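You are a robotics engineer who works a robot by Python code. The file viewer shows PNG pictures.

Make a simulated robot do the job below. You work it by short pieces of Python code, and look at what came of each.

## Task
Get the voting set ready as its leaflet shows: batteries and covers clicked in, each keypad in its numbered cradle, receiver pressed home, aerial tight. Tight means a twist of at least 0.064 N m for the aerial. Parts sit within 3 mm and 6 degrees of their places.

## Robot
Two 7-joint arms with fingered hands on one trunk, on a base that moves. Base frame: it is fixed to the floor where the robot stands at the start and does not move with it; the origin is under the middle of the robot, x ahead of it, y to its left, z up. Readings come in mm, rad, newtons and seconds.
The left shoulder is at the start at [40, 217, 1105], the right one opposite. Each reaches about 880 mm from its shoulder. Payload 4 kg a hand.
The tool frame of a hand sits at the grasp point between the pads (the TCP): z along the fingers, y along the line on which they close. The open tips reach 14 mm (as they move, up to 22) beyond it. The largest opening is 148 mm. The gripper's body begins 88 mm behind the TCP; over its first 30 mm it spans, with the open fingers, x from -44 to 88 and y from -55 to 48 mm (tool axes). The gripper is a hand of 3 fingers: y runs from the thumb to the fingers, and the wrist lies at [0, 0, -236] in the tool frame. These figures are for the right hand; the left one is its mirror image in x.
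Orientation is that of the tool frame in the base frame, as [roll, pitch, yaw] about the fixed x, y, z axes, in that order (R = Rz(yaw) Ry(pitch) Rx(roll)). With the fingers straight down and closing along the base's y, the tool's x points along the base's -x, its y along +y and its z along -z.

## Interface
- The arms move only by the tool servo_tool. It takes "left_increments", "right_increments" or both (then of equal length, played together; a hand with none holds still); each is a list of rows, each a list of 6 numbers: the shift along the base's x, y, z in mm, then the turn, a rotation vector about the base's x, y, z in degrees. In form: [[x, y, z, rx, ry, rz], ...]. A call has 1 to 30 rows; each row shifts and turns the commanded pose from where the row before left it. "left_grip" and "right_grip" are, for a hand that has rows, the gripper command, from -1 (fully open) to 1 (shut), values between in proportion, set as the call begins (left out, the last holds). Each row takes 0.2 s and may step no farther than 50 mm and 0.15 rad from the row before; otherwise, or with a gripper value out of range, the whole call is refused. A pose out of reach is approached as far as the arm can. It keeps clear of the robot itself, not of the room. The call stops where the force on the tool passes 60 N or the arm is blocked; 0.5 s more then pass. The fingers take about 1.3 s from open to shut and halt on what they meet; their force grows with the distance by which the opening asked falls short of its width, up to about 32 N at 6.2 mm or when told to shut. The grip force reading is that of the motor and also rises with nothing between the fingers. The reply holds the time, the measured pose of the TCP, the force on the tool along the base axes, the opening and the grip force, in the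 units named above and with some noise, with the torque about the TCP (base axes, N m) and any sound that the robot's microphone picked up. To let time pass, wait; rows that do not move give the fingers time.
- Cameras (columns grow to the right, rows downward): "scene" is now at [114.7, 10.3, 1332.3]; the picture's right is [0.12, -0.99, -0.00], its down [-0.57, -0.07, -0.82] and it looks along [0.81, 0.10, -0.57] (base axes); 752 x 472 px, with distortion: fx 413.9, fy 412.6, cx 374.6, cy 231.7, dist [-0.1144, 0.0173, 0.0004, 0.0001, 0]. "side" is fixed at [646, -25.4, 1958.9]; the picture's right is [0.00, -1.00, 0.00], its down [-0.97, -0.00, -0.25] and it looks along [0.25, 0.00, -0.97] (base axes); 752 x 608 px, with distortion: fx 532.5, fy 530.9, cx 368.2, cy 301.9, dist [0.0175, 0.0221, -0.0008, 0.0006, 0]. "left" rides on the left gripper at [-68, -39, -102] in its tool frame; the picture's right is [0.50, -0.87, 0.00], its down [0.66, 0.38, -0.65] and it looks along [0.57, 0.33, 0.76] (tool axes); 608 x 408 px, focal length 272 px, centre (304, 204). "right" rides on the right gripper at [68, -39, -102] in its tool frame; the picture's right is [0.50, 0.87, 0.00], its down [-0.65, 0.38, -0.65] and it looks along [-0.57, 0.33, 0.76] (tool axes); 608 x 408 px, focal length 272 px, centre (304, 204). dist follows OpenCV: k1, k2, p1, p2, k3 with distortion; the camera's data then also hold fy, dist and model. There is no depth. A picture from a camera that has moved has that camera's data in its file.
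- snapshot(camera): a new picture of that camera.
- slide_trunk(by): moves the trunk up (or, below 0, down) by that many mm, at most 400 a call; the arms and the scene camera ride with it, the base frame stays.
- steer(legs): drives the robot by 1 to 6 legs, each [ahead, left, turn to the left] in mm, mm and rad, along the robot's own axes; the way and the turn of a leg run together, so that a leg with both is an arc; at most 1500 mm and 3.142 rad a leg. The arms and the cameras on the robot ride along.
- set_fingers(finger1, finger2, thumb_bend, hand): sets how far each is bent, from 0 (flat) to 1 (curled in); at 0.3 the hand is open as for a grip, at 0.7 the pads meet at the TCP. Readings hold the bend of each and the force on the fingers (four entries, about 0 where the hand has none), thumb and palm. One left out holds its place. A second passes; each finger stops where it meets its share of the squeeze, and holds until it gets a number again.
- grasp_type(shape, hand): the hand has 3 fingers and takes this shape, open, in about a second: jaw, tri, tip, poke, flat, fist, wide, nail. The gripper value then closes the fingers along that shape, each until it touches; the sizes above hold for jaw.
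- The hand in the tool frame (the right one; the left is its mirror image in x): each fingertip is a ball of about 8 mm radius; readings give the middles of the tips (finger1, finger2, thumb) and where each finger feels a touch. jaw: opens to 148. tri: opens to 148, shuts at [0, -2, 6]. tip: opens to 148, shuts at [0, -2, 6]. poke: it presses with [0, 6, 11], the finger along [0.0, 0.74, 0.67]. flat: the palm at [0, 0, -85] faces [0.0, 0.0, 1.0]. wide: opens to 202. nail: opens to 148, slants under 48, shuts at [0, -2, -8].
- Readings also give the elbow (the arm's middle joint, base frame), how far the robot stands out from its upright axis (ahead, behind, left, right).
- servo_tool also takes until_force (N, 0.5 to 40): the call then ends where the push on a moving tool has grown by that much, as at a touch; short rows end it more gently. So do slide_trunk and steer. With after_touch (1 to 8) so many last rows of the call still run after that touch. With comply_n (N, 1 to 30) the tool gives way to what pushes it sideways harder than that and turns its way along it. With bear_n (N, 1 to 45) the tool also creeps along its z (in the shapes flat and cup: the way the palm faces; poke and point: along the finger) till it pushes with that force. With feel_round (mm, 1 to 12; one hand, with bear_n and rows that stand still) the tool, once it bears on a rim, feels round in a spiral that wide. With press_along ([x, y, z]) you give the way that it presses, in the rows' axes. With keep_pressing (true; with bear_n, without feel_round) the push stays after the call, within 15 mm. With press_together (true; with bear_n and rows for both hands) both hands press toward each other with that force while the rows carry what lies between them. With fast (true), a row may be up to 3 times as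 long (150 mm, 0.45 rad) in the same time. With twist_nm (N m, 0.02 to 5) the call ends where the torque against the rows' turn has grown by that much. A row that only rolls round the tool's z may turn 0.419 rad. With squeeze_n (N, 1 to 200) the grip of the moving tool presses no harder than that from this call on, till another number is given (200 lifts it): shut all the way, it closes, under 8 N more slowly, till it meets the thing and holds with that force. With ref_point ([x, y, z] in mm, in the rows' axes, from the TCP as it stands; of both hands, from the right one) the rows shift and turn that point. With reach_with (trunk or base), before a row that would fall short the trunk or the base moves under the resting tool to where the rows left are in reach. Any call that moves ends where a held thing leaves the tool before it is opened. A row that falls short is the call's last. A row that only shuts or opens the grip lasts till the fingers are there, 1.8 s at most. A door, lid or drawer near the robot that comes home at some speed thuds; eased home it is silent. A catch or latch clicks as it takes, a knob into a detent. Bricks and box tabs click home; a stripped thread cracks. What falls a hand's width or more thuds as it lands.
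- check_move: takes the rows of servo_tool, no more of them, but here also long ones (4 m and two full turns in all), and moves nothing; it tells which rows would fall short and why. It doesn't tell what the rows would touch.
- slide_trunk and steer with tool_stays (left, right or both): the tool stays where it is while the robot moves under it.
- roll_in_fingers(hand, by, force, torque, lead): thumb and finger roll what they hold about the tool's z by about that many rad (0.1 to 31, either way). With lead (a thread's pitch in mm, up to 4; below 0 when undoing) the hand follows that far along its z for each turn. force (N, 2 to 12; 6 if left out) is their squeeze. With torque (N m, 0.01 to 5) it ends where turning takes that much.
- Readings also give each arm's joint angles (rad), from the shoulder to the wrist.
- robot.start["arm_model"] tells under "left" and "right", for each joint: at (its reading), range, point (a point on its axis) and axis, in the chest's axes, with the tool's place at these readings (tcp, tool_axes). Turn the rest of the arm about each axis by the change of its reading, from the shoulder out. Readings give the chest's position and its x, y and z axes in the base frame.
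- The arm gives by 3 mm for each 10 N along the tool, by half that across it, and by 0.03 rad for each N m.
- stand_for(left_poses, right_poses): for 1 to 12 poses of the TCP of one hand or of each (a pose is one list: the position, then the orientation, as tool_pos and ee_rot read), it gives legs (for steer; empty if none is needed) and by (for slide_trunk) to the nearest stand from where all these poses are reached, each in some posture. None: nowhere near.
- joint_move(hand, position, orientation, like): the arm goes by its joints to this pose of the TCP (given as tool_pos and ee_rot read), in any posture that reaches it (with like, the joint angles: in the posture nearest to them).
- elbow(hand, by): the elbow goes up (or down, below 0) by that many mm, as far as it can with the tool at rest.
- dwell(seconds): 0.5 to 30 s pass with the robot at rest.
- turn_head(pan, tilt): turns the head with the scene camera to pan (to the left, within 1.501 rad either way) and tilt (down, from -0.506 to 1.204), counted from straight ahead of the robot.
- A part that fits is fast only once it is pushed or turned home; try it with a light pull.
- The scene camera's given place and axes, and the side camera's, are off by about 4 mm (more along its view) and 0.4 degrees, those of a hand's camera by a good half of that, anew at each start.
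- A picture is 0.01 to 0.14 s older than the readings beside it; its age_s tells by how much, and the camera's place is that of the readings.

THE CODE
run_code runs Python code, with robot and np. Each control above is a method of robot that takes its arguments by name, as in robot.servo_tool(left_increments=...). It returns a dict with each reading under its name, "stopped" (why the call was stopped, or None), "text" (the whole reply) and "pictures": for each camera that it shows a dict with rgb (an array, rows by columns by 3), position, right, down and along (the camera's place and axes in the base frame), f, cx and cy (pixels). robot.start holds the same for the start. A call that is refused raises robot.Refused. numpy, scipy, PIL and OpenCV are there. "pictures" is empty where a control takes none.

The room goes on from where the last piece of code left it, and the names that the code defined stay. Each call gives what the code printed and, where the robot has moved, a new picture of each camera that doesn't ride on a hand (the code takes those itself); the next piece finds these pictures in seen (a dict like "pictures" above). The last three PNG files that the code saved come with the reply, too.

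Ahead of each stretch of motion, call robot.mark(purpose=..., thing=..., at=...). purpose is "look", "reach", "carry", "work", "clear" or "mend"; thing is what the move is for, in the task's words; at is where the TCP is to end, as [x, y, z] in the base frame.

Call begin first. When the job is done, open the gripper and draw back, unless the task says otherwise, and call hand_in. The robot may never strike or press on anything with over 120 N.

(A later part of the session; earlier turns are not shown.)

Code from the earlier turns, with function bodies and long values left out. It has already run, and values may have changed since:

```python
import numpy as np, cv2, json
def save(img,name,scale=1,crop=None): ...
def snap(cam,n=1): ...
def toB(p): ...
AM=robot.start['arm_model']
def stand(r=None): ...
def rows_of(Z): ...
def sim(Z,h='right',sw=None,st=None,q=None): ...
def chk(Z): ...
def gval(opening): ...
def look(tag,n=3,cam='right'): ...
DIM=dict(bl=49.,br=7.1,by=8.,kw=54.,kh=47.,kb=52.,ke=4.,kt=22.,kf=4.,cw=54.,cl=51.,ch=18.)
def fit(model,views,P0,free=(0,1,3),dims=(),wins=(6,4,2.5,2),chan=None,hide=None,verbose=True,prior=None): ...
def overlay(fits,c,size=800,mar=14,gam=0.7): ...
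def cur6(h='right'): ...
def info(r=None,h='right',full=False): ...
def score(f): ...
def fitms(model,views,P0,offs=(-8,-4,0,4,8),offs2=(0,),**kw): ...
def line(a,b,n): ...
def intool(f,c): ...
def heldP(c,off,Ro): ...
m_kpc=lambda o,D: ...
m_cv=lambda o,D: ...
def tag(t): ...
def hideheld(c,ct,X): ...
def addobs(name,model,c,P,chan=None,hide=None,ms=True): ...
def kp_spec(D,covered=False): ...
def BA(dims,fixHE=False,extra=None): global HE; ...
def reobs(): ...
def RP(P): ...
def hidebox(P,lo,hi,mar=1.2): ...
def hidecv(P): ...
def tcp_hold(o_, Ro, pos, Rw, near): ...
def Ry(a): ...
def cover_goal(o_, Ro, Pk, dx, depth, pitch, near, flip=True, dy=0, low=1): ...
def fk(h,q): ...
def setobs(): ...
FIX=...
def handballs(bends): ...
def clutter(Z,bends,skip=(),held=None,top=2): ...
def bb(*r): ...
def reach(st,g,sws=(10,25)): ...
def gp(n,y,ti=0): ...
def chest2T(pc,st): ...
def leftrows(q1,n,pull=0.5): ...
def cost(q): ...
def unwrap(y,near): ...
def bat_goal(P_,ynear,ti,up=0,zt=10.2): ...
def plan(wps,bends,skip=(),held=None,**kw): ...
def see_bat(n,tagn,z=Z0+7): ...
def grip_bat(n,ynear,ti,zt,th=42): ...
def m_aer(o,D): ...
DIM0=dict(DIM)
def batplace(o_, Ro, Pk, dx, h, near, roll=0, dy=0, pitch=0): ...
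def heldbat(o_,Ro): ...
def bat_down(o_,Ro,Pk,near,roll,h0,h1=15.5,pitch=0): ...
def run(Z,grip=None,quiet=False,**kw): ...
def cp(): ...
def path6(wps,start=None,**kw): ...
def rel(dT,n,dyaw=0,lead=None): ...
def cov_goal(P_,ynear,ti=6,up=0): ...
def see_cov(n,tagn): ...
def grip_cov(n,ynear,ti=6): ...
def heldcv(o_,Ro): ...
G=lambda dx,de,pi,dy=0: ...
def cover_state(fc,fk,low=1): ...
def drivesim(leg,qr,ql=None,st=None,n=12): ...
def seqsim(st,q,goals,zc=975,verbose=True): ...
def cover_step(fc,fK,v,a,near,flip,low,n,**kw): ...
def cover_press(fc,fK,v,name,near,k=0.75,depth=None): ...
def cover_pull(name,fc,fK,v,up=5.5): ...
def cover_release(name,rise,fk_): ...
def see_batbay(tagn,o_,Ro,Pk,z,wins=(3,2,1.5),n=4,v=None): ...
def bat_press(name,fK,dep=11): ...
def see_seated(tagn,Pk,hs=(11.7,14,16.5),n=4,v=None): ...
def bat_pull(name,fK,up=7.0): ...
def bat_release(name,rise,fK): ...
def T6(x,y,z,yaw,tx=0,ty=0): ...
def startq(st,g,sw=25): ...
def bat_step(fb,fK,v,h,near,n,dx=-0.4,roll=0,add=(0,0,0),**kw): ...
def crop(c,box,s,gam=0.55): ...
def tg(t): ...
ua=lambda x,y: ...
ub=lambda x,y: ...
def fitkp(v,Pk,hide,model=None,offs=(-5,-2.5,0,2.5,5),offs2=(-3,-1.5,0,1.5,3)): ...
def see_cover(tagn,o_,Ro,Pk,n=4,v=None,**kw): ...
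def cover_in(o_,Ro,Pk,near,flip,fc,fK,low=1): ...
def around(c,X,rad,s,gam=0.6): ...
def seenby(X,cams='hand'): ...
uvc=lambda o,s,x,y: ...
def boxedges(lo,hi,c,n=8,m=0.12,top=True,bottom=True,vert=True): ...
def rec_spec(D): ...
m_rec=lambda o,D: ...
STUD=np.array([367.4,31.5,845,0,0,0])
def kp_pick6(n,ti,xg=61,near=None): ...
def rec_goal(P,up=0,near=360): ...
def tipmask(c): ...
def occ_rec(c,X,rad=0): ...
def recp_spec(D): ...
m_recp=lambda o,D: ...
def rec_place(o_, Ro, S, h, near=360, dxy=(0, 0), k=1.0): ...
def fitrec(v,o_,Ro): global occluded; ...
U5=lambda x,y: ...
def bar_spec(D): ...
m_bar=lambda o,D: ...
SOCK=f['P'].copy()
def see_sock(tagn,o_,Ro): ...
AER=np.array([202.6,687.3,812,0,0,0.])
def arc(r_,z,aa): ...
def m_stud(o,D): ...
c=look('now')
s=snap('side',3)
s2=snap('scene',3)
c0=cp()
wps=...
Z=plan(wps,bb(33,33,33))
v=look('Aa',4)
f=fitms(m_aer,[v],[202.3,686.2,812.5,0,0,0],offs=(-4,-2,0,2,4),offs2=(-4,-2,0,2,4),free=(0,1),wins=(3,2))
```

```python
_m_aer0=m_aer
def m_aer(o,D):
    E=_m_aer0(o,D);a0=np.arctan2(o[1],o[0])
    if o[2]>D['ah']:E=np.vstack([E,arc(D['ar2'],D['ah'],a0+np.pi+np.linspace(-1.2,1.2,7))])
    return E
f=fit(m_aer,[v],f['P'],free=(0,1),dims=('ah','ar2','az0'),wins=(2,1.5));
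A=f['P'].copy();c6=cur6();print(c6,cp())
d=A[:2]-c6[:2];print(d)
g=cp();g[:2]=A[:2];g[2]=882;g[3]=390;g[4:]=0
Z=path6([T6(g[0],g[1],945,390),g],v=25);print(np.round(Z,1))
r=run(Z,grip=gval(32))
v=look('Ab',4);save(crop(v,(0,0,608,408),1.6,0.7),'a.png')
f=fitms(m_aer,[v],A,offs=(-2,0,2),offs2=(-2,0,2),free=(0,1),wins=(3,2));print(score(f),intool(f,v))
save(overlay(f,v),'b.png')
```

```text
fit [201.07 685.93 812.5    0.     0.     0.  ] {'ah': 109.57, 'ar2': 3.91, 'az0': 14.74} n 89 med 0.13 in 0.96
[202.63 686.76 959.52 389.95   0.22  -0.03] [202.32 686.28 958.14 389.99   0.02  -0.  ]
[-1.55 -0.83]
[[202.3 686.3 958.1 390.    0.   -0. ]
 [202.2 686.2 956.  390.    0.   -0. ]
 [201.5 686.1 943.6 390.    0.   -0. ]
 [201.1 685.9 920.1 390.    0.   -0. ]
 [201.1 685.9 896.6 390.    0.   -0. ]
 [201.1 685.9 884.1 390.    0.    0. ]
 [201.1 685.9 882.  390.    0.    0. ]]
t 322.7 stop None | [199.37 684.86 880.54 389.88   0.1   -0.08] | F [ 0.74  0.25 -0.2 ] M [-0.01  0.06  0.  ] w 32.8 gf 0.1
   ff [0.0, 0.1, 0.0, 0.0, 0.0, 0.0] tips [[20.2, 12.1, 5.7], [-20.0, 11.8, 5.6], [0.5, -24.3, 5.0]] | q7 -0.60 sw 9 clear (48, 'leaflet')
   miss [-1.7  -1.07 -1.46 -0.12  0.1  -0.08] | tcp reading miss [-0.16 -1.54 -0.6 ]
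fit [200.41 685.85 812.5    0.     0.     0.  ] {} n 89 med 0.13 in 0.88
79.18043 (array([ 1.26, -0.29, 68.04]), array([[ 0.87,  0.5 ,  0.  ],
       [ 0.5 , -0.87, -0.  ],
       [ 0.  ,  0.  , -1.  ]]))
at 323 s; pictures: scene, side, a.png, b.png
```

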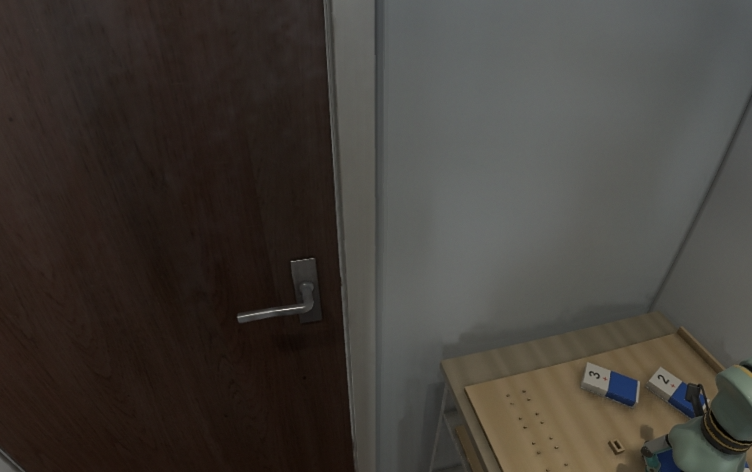

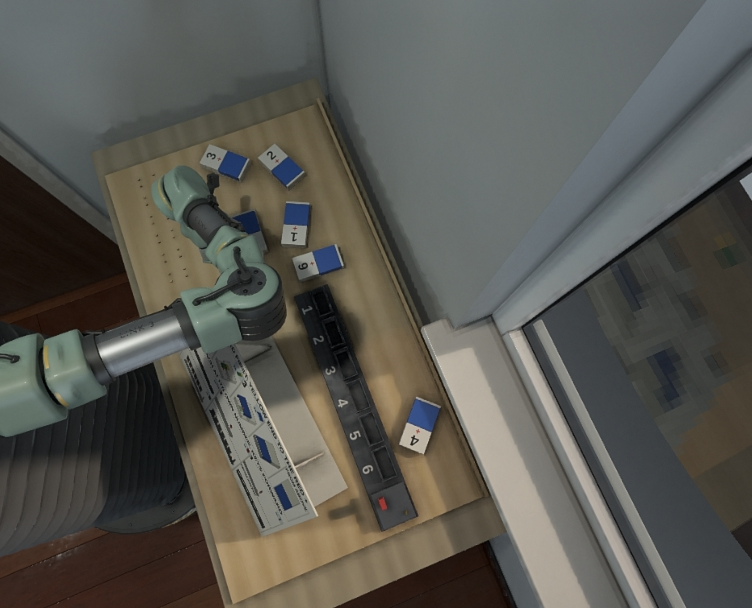

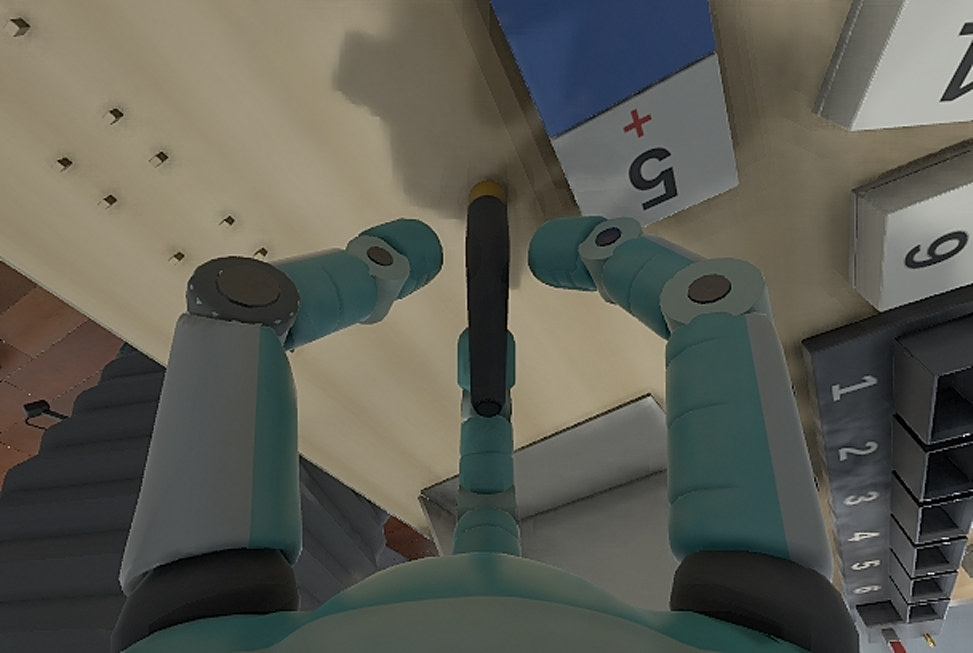

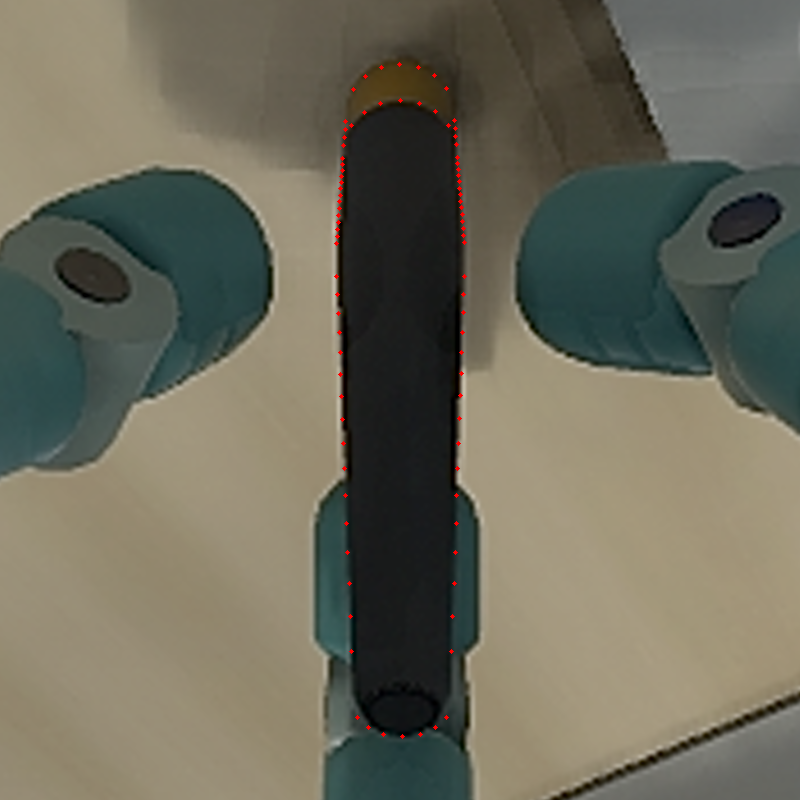

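```python
DIM.update(ah=109.5,ar2=3.9,az0=13.5);DIM0.update(ah=109.5,ar2=3.9,az0=13.5)
g=T6(200.7,685.9,866.5,390)
r=run(line(cp(),g,3))
v=look('Ac',4)
f=fitms(m_aer,[v],f['P'],offs=(-1,0,1),offs2=(-1,0,1),free=(0,1,2),wins=(3,2));print(score(f),intool(f,v)[0])
f2=fit(m_aer,[v],np.r_[f['P'][:2],812.5,0,0,0],free=(0,1),wins=(2,1.5));print(intool(f2,v)[0])
save(overlay(f,v),'b.png')
```

```text
t 323.7 stop None | [199.89 686.13 867.17 389.87   0.09  -0.04] | F [ 1.   -0.18 -0.2 ] M [ 0.04 -0.01  0.  ] w 32.8 gf 0.0
   ff [0.1, 0.0, 0.0, 0.0, 0.0, 0.0] tips [[20.2, 12.1, 5.7], [-20.0, 11.8, 5.6], [0.5, -24.3, 5.0]] | q7 -0.59 sw 10 clear (40, 'leaflet')
   miss [-0.81  0.23  0.67 -0.13  0.09 -0.04] | tcp reading miss [-0.76 -0.16  0.6 ]
fit [201.31 686.4  812.75   0.     0.     0.  ] {} n 88 med 0.15 in 0.86
76.325096 [ 1.29  0.53 54.42]
fit [201.23 686.28 812.5    0.     0.     0.  ] {} n 87 med 0.12 in 0.91
[ 1.16  0.6  54.67]
at 324 s; pictures: scene, side, b.png
```

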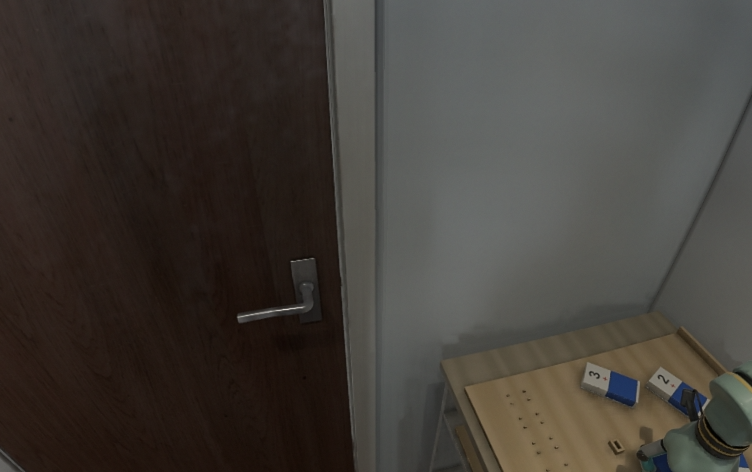

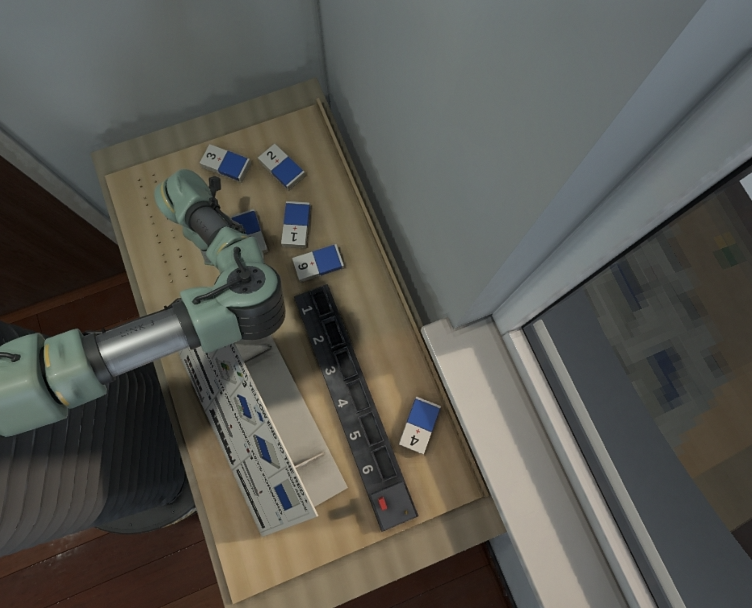

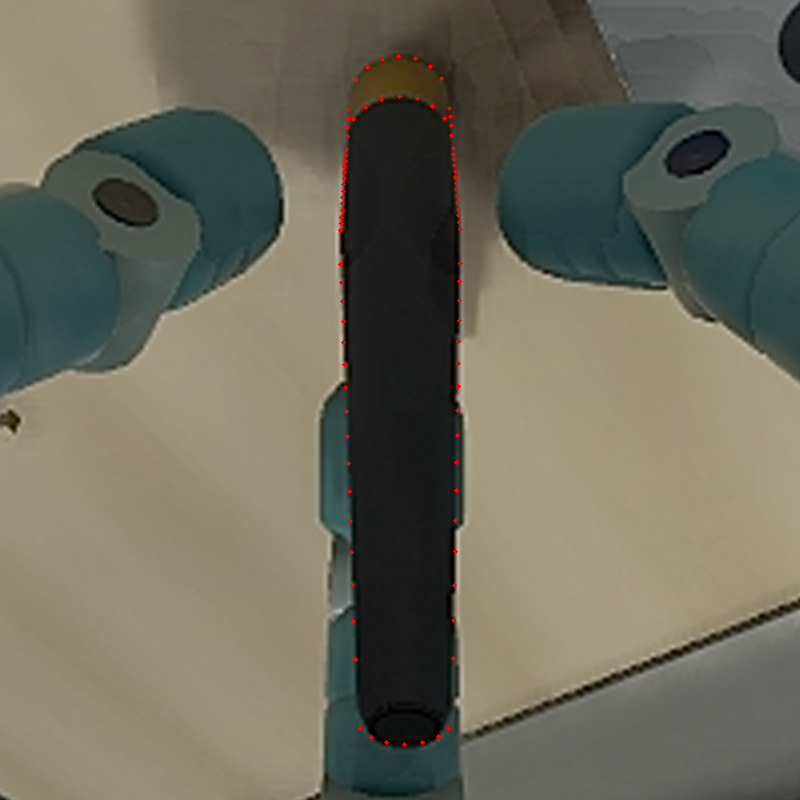

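```python
r=run(rel([1.3,0.1,0],1),quiet=True)
v=look('Ad',3);f2=fit(m_aer,[v],np.r_[f['P'][:2],812.5,0,0,0],free=(0,1),wins=(3,2,1.5));print(intool(f2,v)[0])
o_=intool(f2,v)[0]
if np.hypot(o_[0],o_[1])<1.2:
    r=run(rel([0,0,0],1),grip=1,squeeze_n=6)
    v=look('Ag',4)
    f=fit(m_aer,[v],f2['P'],free=(0,1,2,4,5),wins=(4,3,2,1.5));print(score(f),intool(f,v))
    save(overlay(f,v),'b.png')
```

```text
fit [201.37 686.5  812.5    0.     0.     0.  ] {} n 84 med 0.12 in 0.93
[-0.23  0.83 55.82]
t 325.9 stop None | [201.76 686.73 866.67 389.8    0.15  -0.07] | F [ 0.05  0.41 -0.3 ] M [-0.04 -0.01 -0.03] w 12.4 gf 6.3
   ff [5.4, 5.4, 0.0, 0.0, 4.5, 0.1] tips [[12.6, 5.9, 6.8], [-11.9, 6.3, 6.2], [-0.2, -12.8, 5.5]] | q7 -0.60 sw 10 clear (40, 'leaflet')
   >> ['right_mean force: [-0.04, -0.01, 0.39]', 'right_touch: [[6.3, 3.5, 6.0], [-6.6, 4.4, 6.0], [-0.4, -8.3, 5.9]]']
   miss [ 0.27  0.32 -0.49 -0.11  0.07 -0.02] | tcp reading miss [ 0.53 -0.31  1.44]
fit [201.89 687.12 812.24   0.     0.8   -0.71] {} n 56 med 0.1 in 0.96
50.494118 (array([ 0.18, -0.18, 54.43]), array([[ 0.87,  0.5 , -0.02],
       [ 0.5 , -0.87,  0.  ],
       [-0.01, -0.01, -1.  ]]))
at 326 s; pictures: scene, side, b.png
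```

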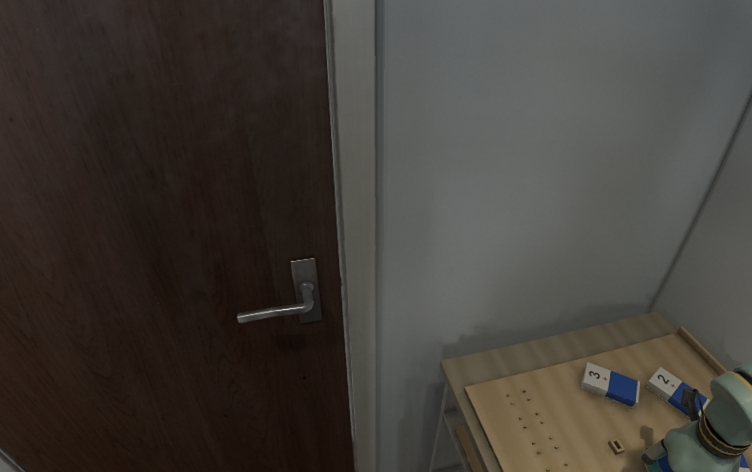

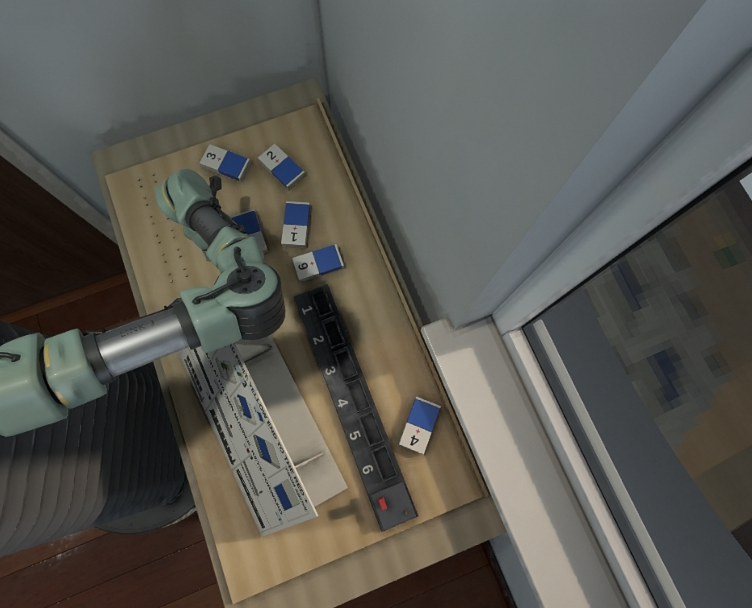

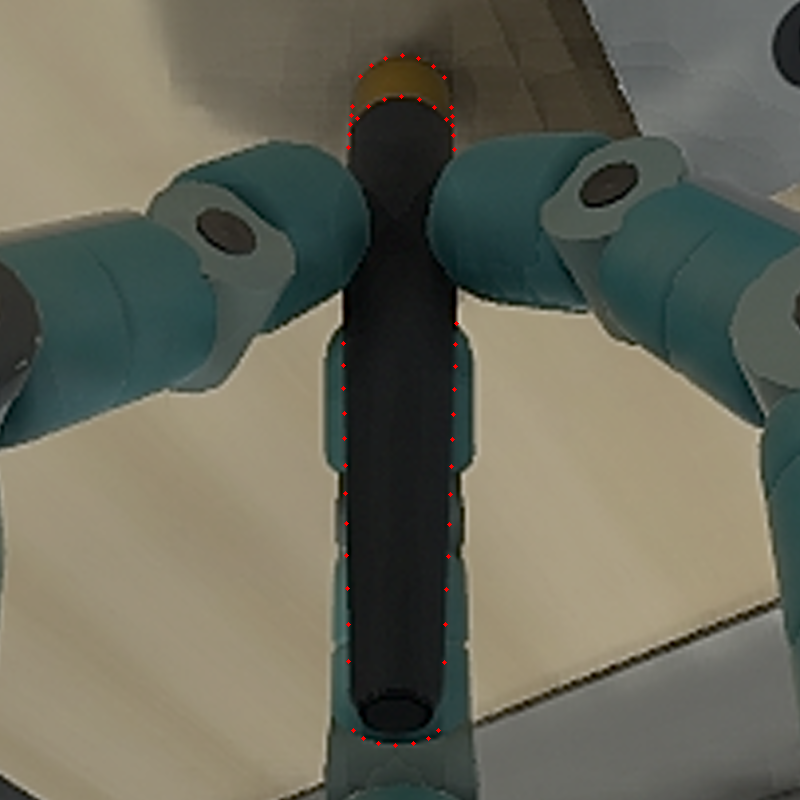

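```python
best=[]
for ti in (0,1,2,3):
    # lean of the top toward the camera
    ax=np.radians(390+30);P0=f2['P'].copy();P0[:3]=[201.9,687.1,812.3];P0[4:]=np.array([-np.sin(ax),np.cos(ax)])*ti
    ff=fit(m_aer,[v],P0,free=(0,1,2,4,5),wins=(1.5,1.5));best.append(ff);print(score(ff),intool(ff,v)[0],intool(ff,v)[1][:,2])
save(overlay(best[2],v),'b.png')
c0=cp()
wps=[T6(c0[0],c0[1],915,390),T6(230,684,955,390),T6(320,675,962,390),T6(375,540,965,390),T6(372,200,965,390),T6(368.5,50,960,390),T6(367.9,30.8,942,390)]
held=(np.array([[0,0,z] for z in (47,35,20)]),np.array([8,8,8.]))
Z=plan(wps,bb(13,13,13),skip=('aerial',),held=held)
print(AM['right']['range'])
```

```text
fit [201.63 686.72 811.86   0.    -0.15  -0.13] {} n 55 med 0.12 in 0.96
48.617077 [-0.24  0.04 54.81] [ 0.   -0.01 -1.  ]
fit [201.58 686.62 811.82   0.    -0.47   0.06] {} n 50 med 0.12 in 0.96
43.346535 [-0.34  0.1  54.85] [ 0.01 -0.01 -1.  ]
fit [201.51 686.5  811.67   0.    -0.66   0.17] {} n 51 med 0.13 in 0.90
44.03753 [-0.45  0.17 54.99] [ 0.01 -0.01 -1.  ]
fit [201.21 686.01 811.26   0.    -1.83   0.88] {} n 54 med 0.12 in 0.89
45.38689 [-0.97  0.45 55.41] [ 0.03 -0.02 -1.  ]
  sim sw=None: rows 23 maxerr 0.0 minclear 41 leaflet @row 0; end q [ 1.48  2.21 -2.16  0.89 -1.44  1.31 -2.7 ] sw 37 q7 range -2.70..-0.61
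  clutter [('K5', 25.5, 1, 66), ('receiver', 27.5, 20, 66), ('stud', 31.0, 22, 66)]
  check: every row is in reach
[[-1.15192, 2.96706], [-0.40143, 2.56563], [-2.56563, 2.56563], [0.03491, 2.51327], [-2.86234, 2.86234], [-2.86234, 2.86234], [-3.00197, 3.00197]]
at 326 s; pictures: scene, side, b.png
```

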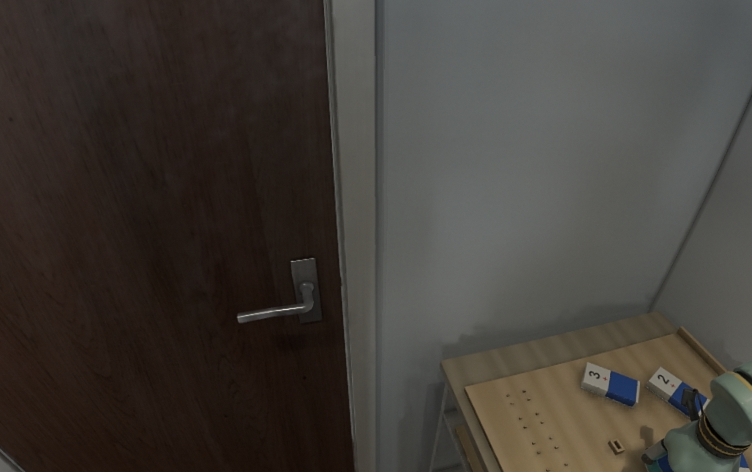

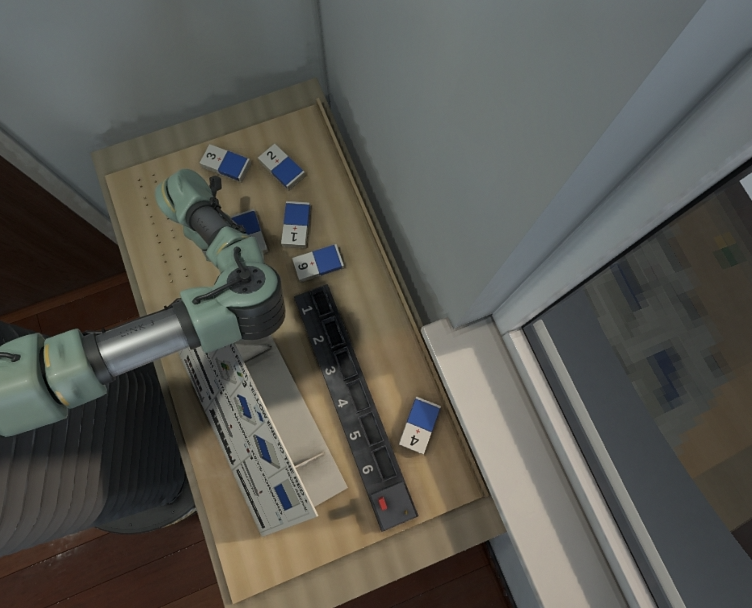

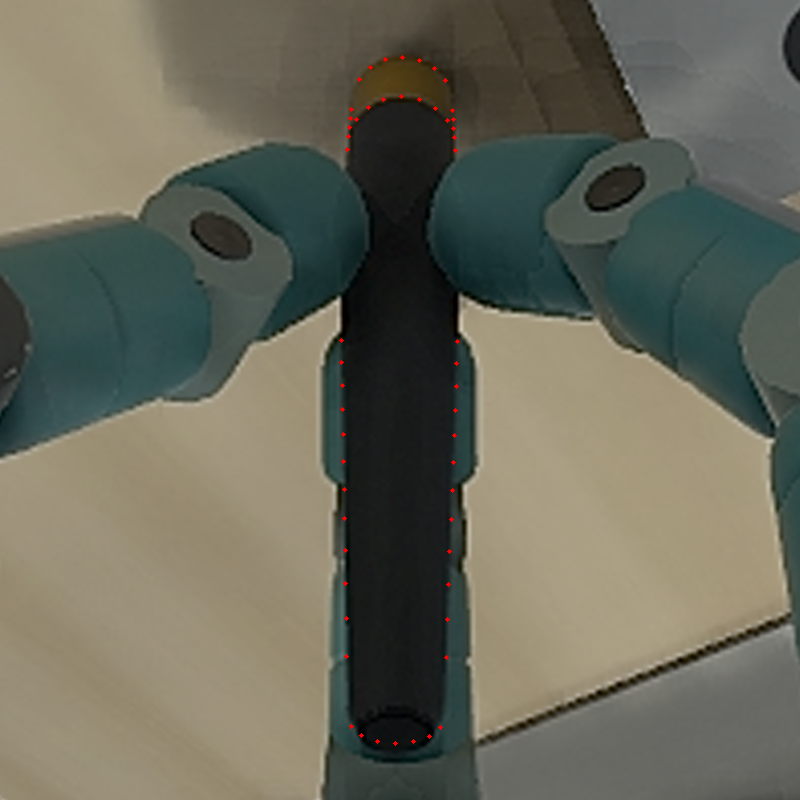

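```python
OA,RA=intool(best[0],v)
robot.mark(purpose='carry',thing='aerial',at=toB(np.array([367.9,30.8,905])).tolist())
r=run(Z,grip=1,squeeze_n=11)
del FIX['aerial'];setobs()
v=look('Ah',4);save(crop(v,(0,0,608,408),1.6,0.7),'a.png')
fa=fit(m_aer,[v],heldP(v,OA,RA),free=(0,1,2,4,5),wins=(2,1.5));print(score(fa),intool(fa,v)[0],intool(fa,v)[1][:,2])
hb=hidebox(FIX['receiver'][0],[-4.8,-9.6,0],[4.8,9.6,35.5]);ha=hidebox(fa['P'],[-8,-8,0],[8,8,110])
hh=lambda c,ct,X:hb(c,ct,X)|ha(c,ct,X)
fb=fitms(m_bar,[v],SOCK,offs=(-3,-1.5,0,1.5,3),offs2=(-3,-1.5,0,1.5,3),free=(0,1,2,3),hide=hh,wins=(3,2))
st=fb['P'][:3]+RP(fb['P'])@[35.85,-35.55,-11];print('stud by bar',st)
fs=fitms(m_stud,[v],np.r_[st,0,0,0],offs=(-1.5,0,1.5),offs2=(-1.5,0,1.5),free=(0,1),wins=(2,1.5))
save(overlay([fb,fs,fa],v),'b.png');save(overlay([fs],v,mar=10),'c.png')
```

```text
t 331.8 stop None | [367.35  32.14 943.97 389.88  -0.12   0.18] | F [-0.29 -0.74  0.2 ] M [ 0.01  0.04 -0.02] w 13.1 gf 11.6
   ff [10.3, 9.4, 0.0, 0.0, 8.9, 0.0] tips [[11.9, 6.0, 4.3], [-11.2, 6.6, 4.9], [-0.2, -12.8, 5.5]] | q7 -2.68 sw 34 clear (103, 'leaflet')
   >> ['right_touch: [[7.4, 4.7, 5.3], [-6.0, 4.6, 5.2], [0.2, -6.9, 5.8]]']
   miss [-0.55  1.34  1.97 -0.12 -0.12  0.18] | tcp reading miss [ 0.59 -0.12  1.4 ]
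fit [367.    32.51 888.57   0.09   1.07   0.37] {} n 56 med 0.1 in 0.93
50.02652 [ 0.09 -0.5  55.41] [-0.01  0.02 -1.  ]
fit [330.66  66.16 856.87   0.46   0.     0.  ] {} n 35 med 0.04 in 1.00
stud by bar [366.79  30.9  845.87]
fit [366.41  30.9  845.87   0.     0.     0.  ] {} n 24 med 0.34 in 0.58
at 332 s; pictures: scene, side, a.png, b.png, c.png
```

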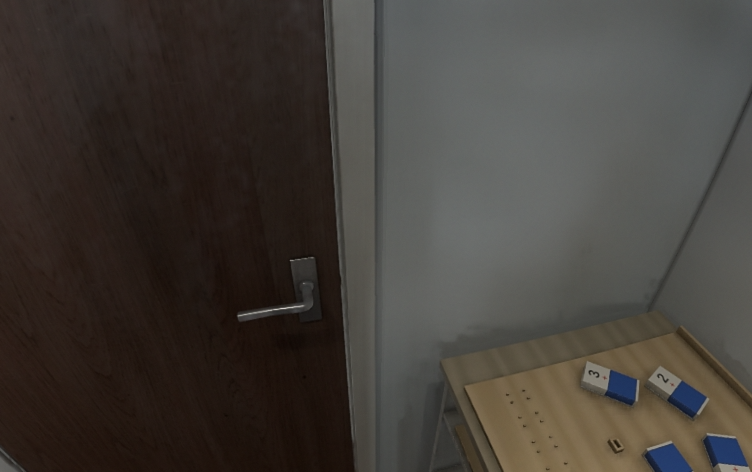

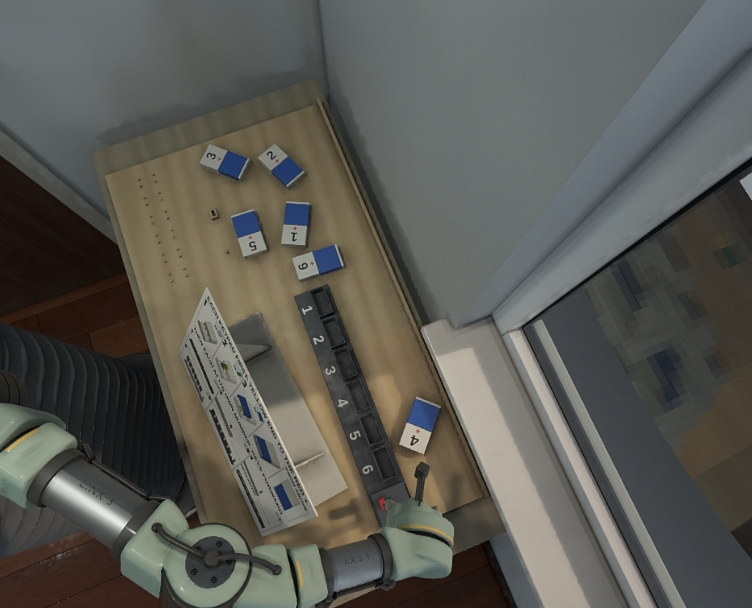

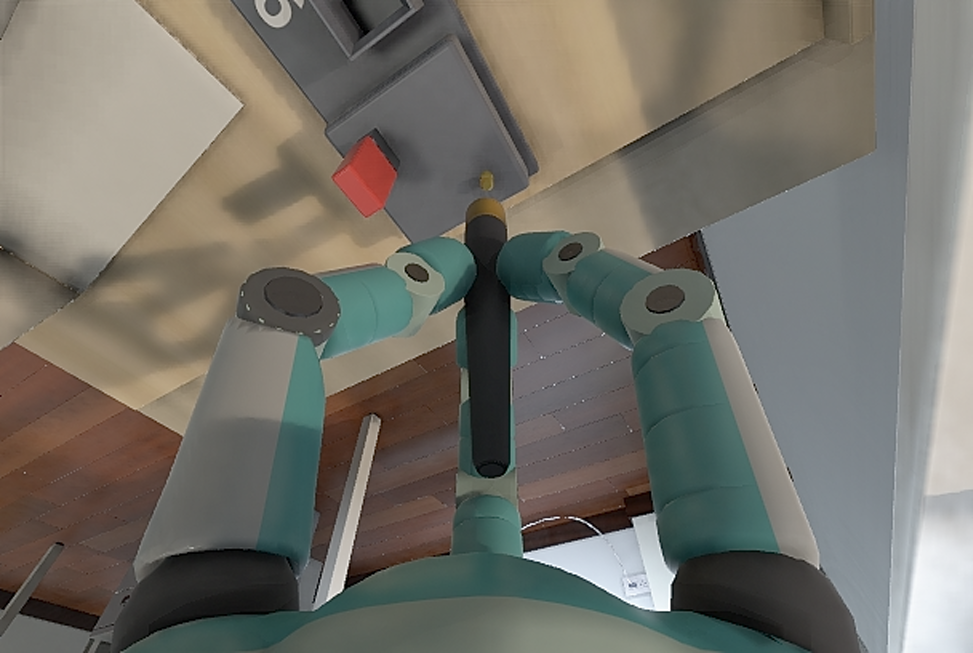

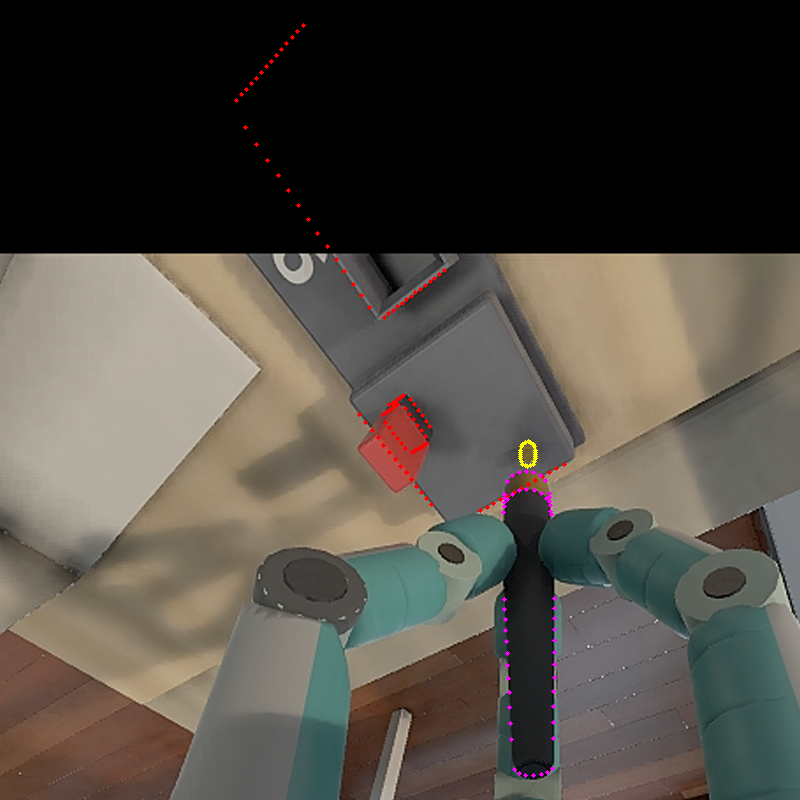

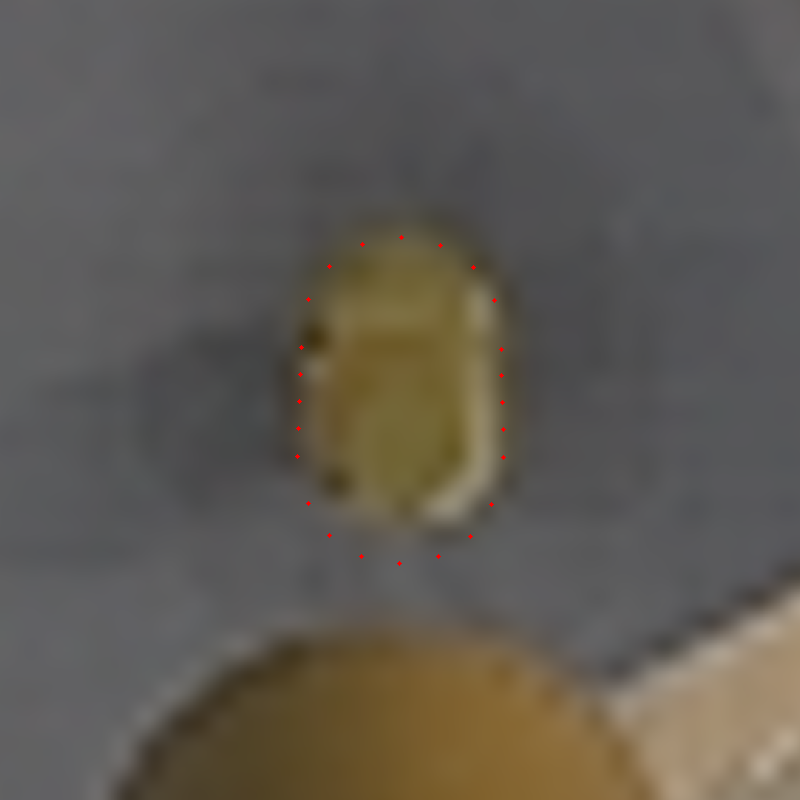

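```python
DIM.update(ur=3.0,uh=8.8);DIM0.update(ur=3.0,uh=8.8)
fs=fitms(m_stud,[v],np.r_[st,0,0,0],offs=(-1,0,1),offs2=(-1,0,1),free=(0,1),wins=(2,1.5),chan=None)
print('stud in bar',RP(fb['P']).T@(fs['P'][:3]-fb['P'][:3]))
OA,RA=intool(fa,v)
g=T6(367.2,30.9,913,390)
r=run(path6([g],v=14))
v=look('Ai',4);save(crop(v,(150,0,450,240),3,0.7),'a.png')
fa=fit(m_aer,[v],heldP(v,OA,RA),free=(0,1,2,4,5),wins=(2,1.5));print(score(fa),intool(fa,v)[0],intool(fa,v)[1][:,2])
ha=hidebox(fa['P'],[-8,-8,0],[8,8,110])
fb=fitms(m_bar,[v],SOCK,offs=(-3,-1.5,0,1.5,3),offs2=(-3,-1.5,0,1.5,3),free=(0,1,2,3),hide=hh,wins=(3,2))
st=fb['P'][:3]+RP(fb['P'])@[35.85,-35.55,-11];print('stud by bar',st,'aerial - stud',fa['P'][:3]-st)
save(overlay([fb,fa],v),'b.png')
```

```text
fit [366.56  30.94 845.87   0.     0.     0.  ] {} n 24 med 0.12 in 0.88
stud in bar [ 35.62 -35.51 -11.  ]
t 333.0 stop None | [367.67  30.76 914.55 390.    -0.05   0.13] | F [ 0.17  0.15 -0.5 ] M [ 0.01 -0.   -0.01] w 13.1 gf 10.7
   ff [10.3, 9.3, 0.0, 0.0, 9.0, 0.1] tips [[11.9, 6.0, 4.3], [-11.2, 6.6, 4.9], [-0.2, -12.8, 5.5]] | q7 -2.70 sw 34 clear (79, 'leaflet')
   >> ['right_touch: [[7.6, 3.6, 6.1], [-6.1, 3.8, 6.2], [0.1, -7.4, 4.8]]']
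   miss [ 0.47 -0.14  1.55  0.   -0.05  0.13] | tcp reading miss [ 1.36 -0.57  0.2 ]
fit [367.52  31.45 859.54   0.21   1.57   0.07] {} n 56 med 0.09 in 0.93
51.00687 [ 0.34 -0.66 55.01] [-0.01  0.02 -1.  ]
fit [331.34  66.26 857.05   0.57   0.     0.  ] {} n 29 med 0.07 in 1.00
stud by bar [367.54  31.07 846.05] aerial - stud [-0.03  0.38 13.49]
at 333 s; pictures: scene, side, a.png, b.png
```

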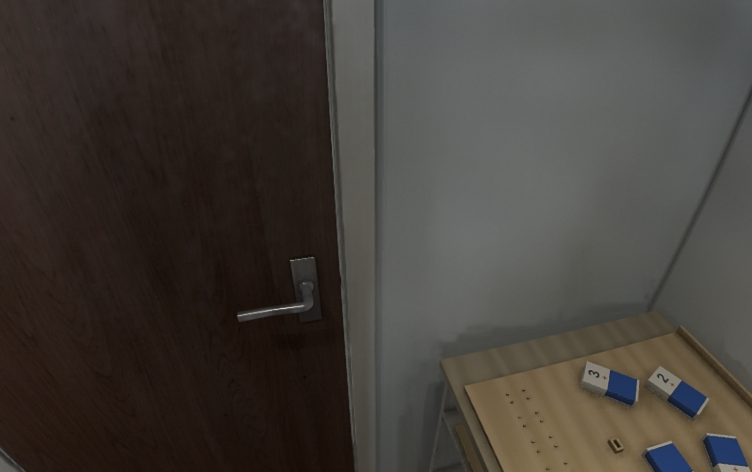

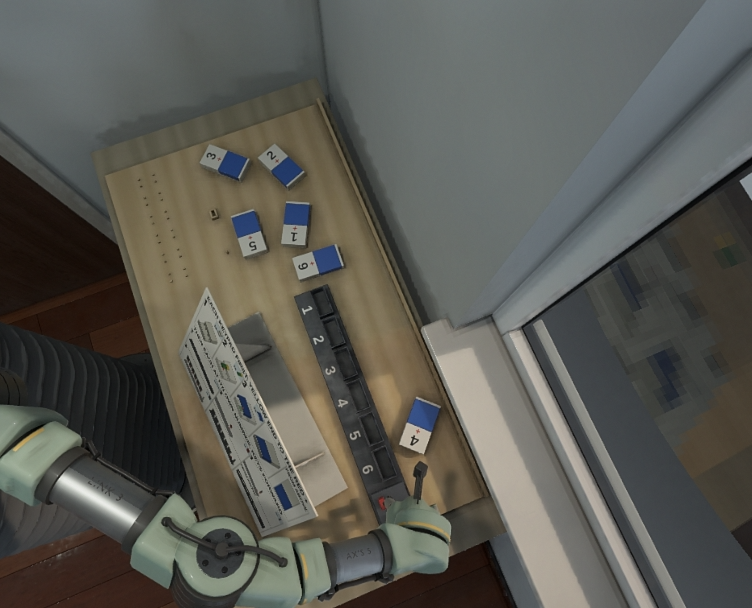

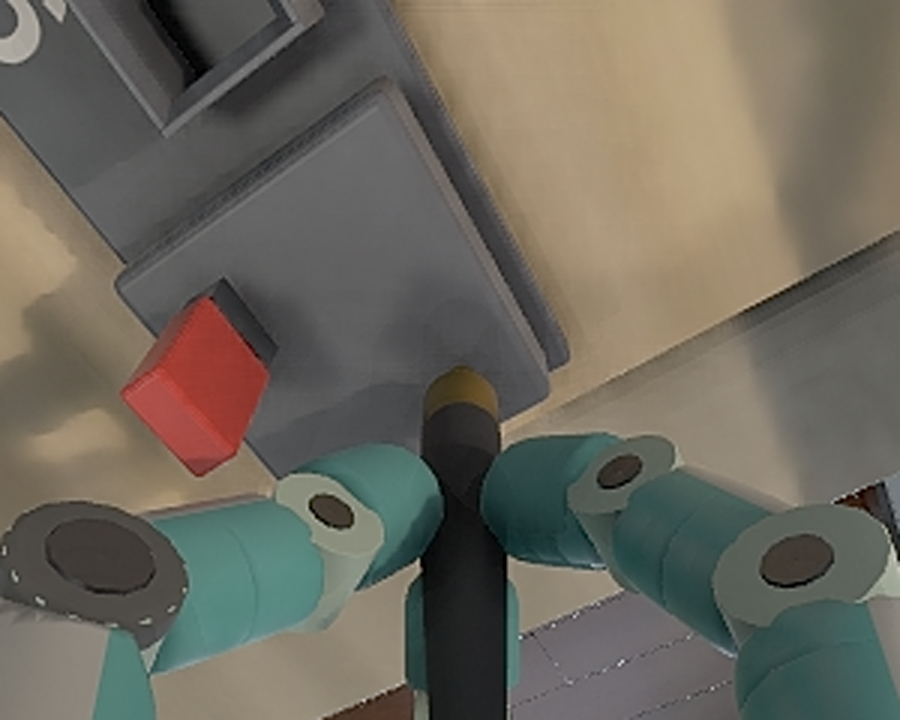

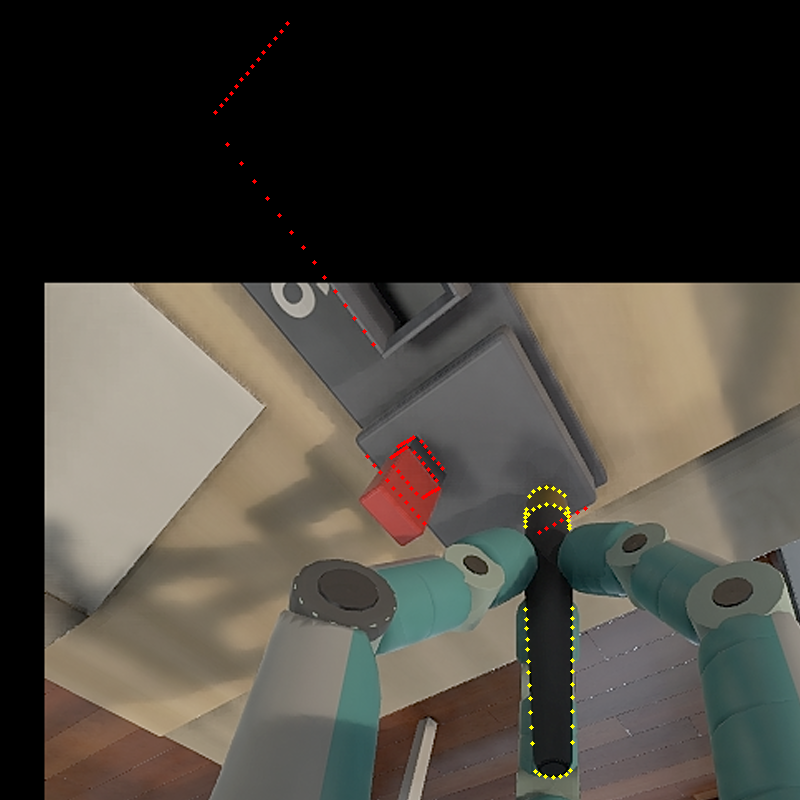

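```python
r=run(rel([-0.1,-0.3,-15],12),until_force=2.5)
def aermeas(tag):
    global fa,fb,ha,v
    v=look(tag,4)
    fa=fit(m_aer,[v],heldP(v,OA,RA),free=(0,1,2,4,5),wins=(2.5,2,1.5));print(score(fa),intool(fa,v)[0],intool(fa,v)[1][:,2])
    ha=hidebox(fa['P'],[-8,-8,0],[8,8,110])
    fb=fitms(m_bar,[v],SOCK,offs=(-3,-1.5,0,1.5,3),offs2=(-3,-1.5,0,1.5,3),free=(0,1,2,3),hide=hh,wins=(3,2))
    st=fb['P'][:3]+RP(fb['P'])@[35.75,-35.55,-11];print('stud by bar',st,'aerial - stud',fa['P'][:3]-st)
    save(crop(v,(150,0,450,320),2.5,0.7),'a.png')
aermeas('Aj')
```

```text
t 335.3 stop stopped in row 9 (right hand): the force on the tool changed by as much as was asked; the commanded pose now lies on the row's line, as far along as the tool got | [366.81  30.59 904.45 389.87  -0.06   0.11] | F [ 0.71  3.16 -0.4 ] M [0.   0.01 0.  ] w 13.2 gf 10.5
   ff [10.1, 9.0, 0.1, 0.0, 9.2, 0.0] tips [[11.8, 5.8, 5.5], [-10.1, 5.6, 5.8], [-0.2, -12.8, 5.5]] | q7 -2.70 sw 33 clear (71, 'leaflet')
   >> ['right_touch: [[7.6, 2.5, 5.3], [-5.2, 4.9, 4.7], [-0.3, -7.5, 5.1]]', "stopped in row 9 (right hand): the force on the tool changed by as much as was asked; the commanded pose now lies on the row's line, as far along as the tool got"]
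   miss [-0.61  0.12  6.14 -0.13 -0.04  0.06] | tcp reading miss [-0.72  0.05  6.49]
fit [367.5   31.54 849.99   0.07   0.47  -0.24] {} n 57 med 0.13 in 0.89
49.190865 [ 1.19 -0.47 54.45] [-0.01  0.01 -1.  ]
fit [330.85  65.61 856.07   0.45   0.     0.  ] {} n 29 med 0.05 in 1.00
stud by bar [366.88  30.35 845.07] aerial - stud [0.63 1.19 4.92]
at 335 s; pictures: scene, side, a.png
```

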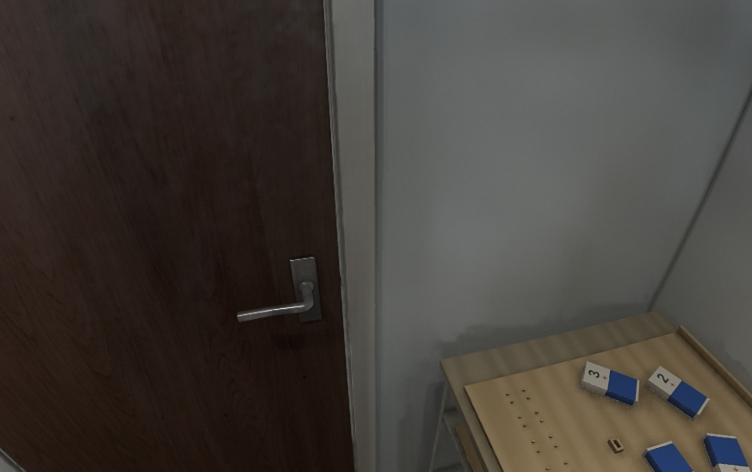

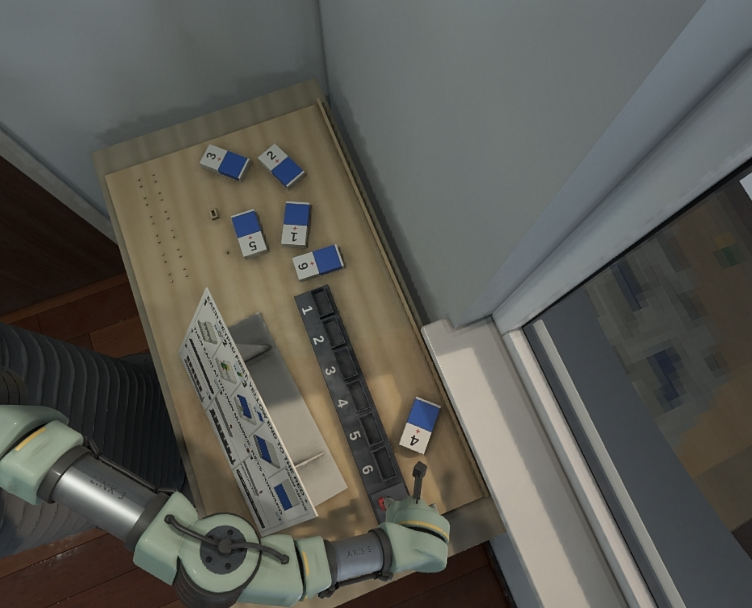

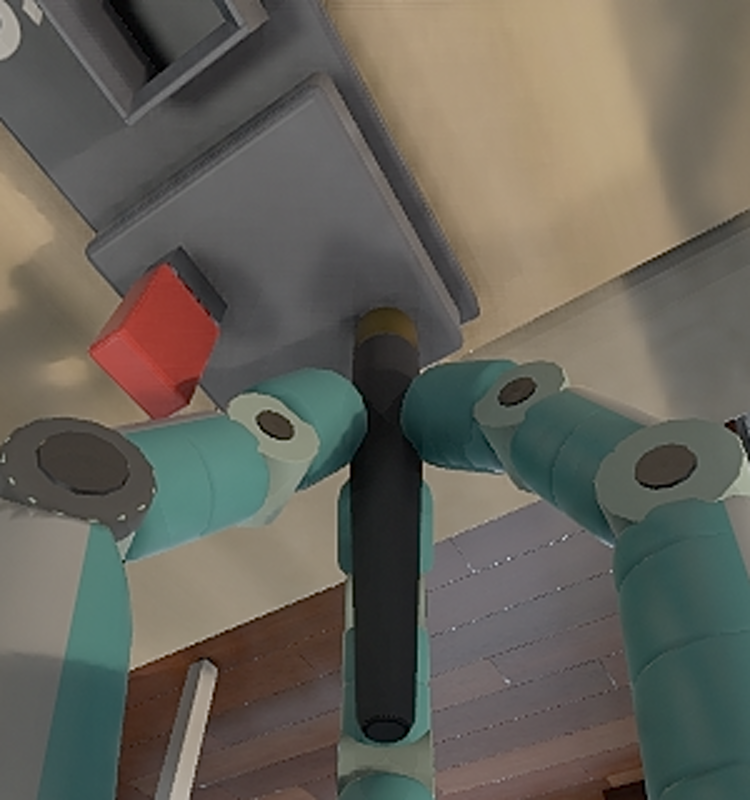

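```python
rr=[robot.snapshot(camera='right') for i in range(4)]
print(rr[0].keys());print(rr[0]['text'][:600])
c0=cp();print(c0)
g=c0.copy();g[:2]+=[0.2,0.7];m=g.copy();m[3]-=12;g[3]-=300
Z=np.vstack([c0[None],line(m,g,24)]);sim(Z);print(clutter(Z,bb(13,13,13),skip=('stud',),top=3));chk(Z)
print(np.round(rows_of(Z)[:3],2))
```

```text
dict_keys(['stopped', 'text', 'taken', 'pictures'])
taken
[366.76  30.56 904.74 389.87  -0.06   0.11]
  sim sw=None: rows 25 maxerr 0.0 minclear 65 leaflet @row 21; end q [ 1.52  2.15 -2.34  0.85 -1.27  1.2   2.54] sw 45 q7 range -2.47..2.54
[('receiver', 13.6, 8, 31), ('socket', 41.2, 18, 17), ('block', 44.2, 0, 17)]
  check: every row is in reach
right fingertips at the last pose, as now bent (base frame): [[522.0, -95.0, 899.0], [502.0, -103.0, 899.0], [504.0, -81.0, 899.0]]
[[  0.72   0.07   0.    -0.02   0.02 -12.  ]
 [  0.     0.     0.    -0.02   0.02 -12.  ]
 [  0.     0.     0.    -0.02   0.02 -12.  ]]
at 335 s; pictures: scene, side
```

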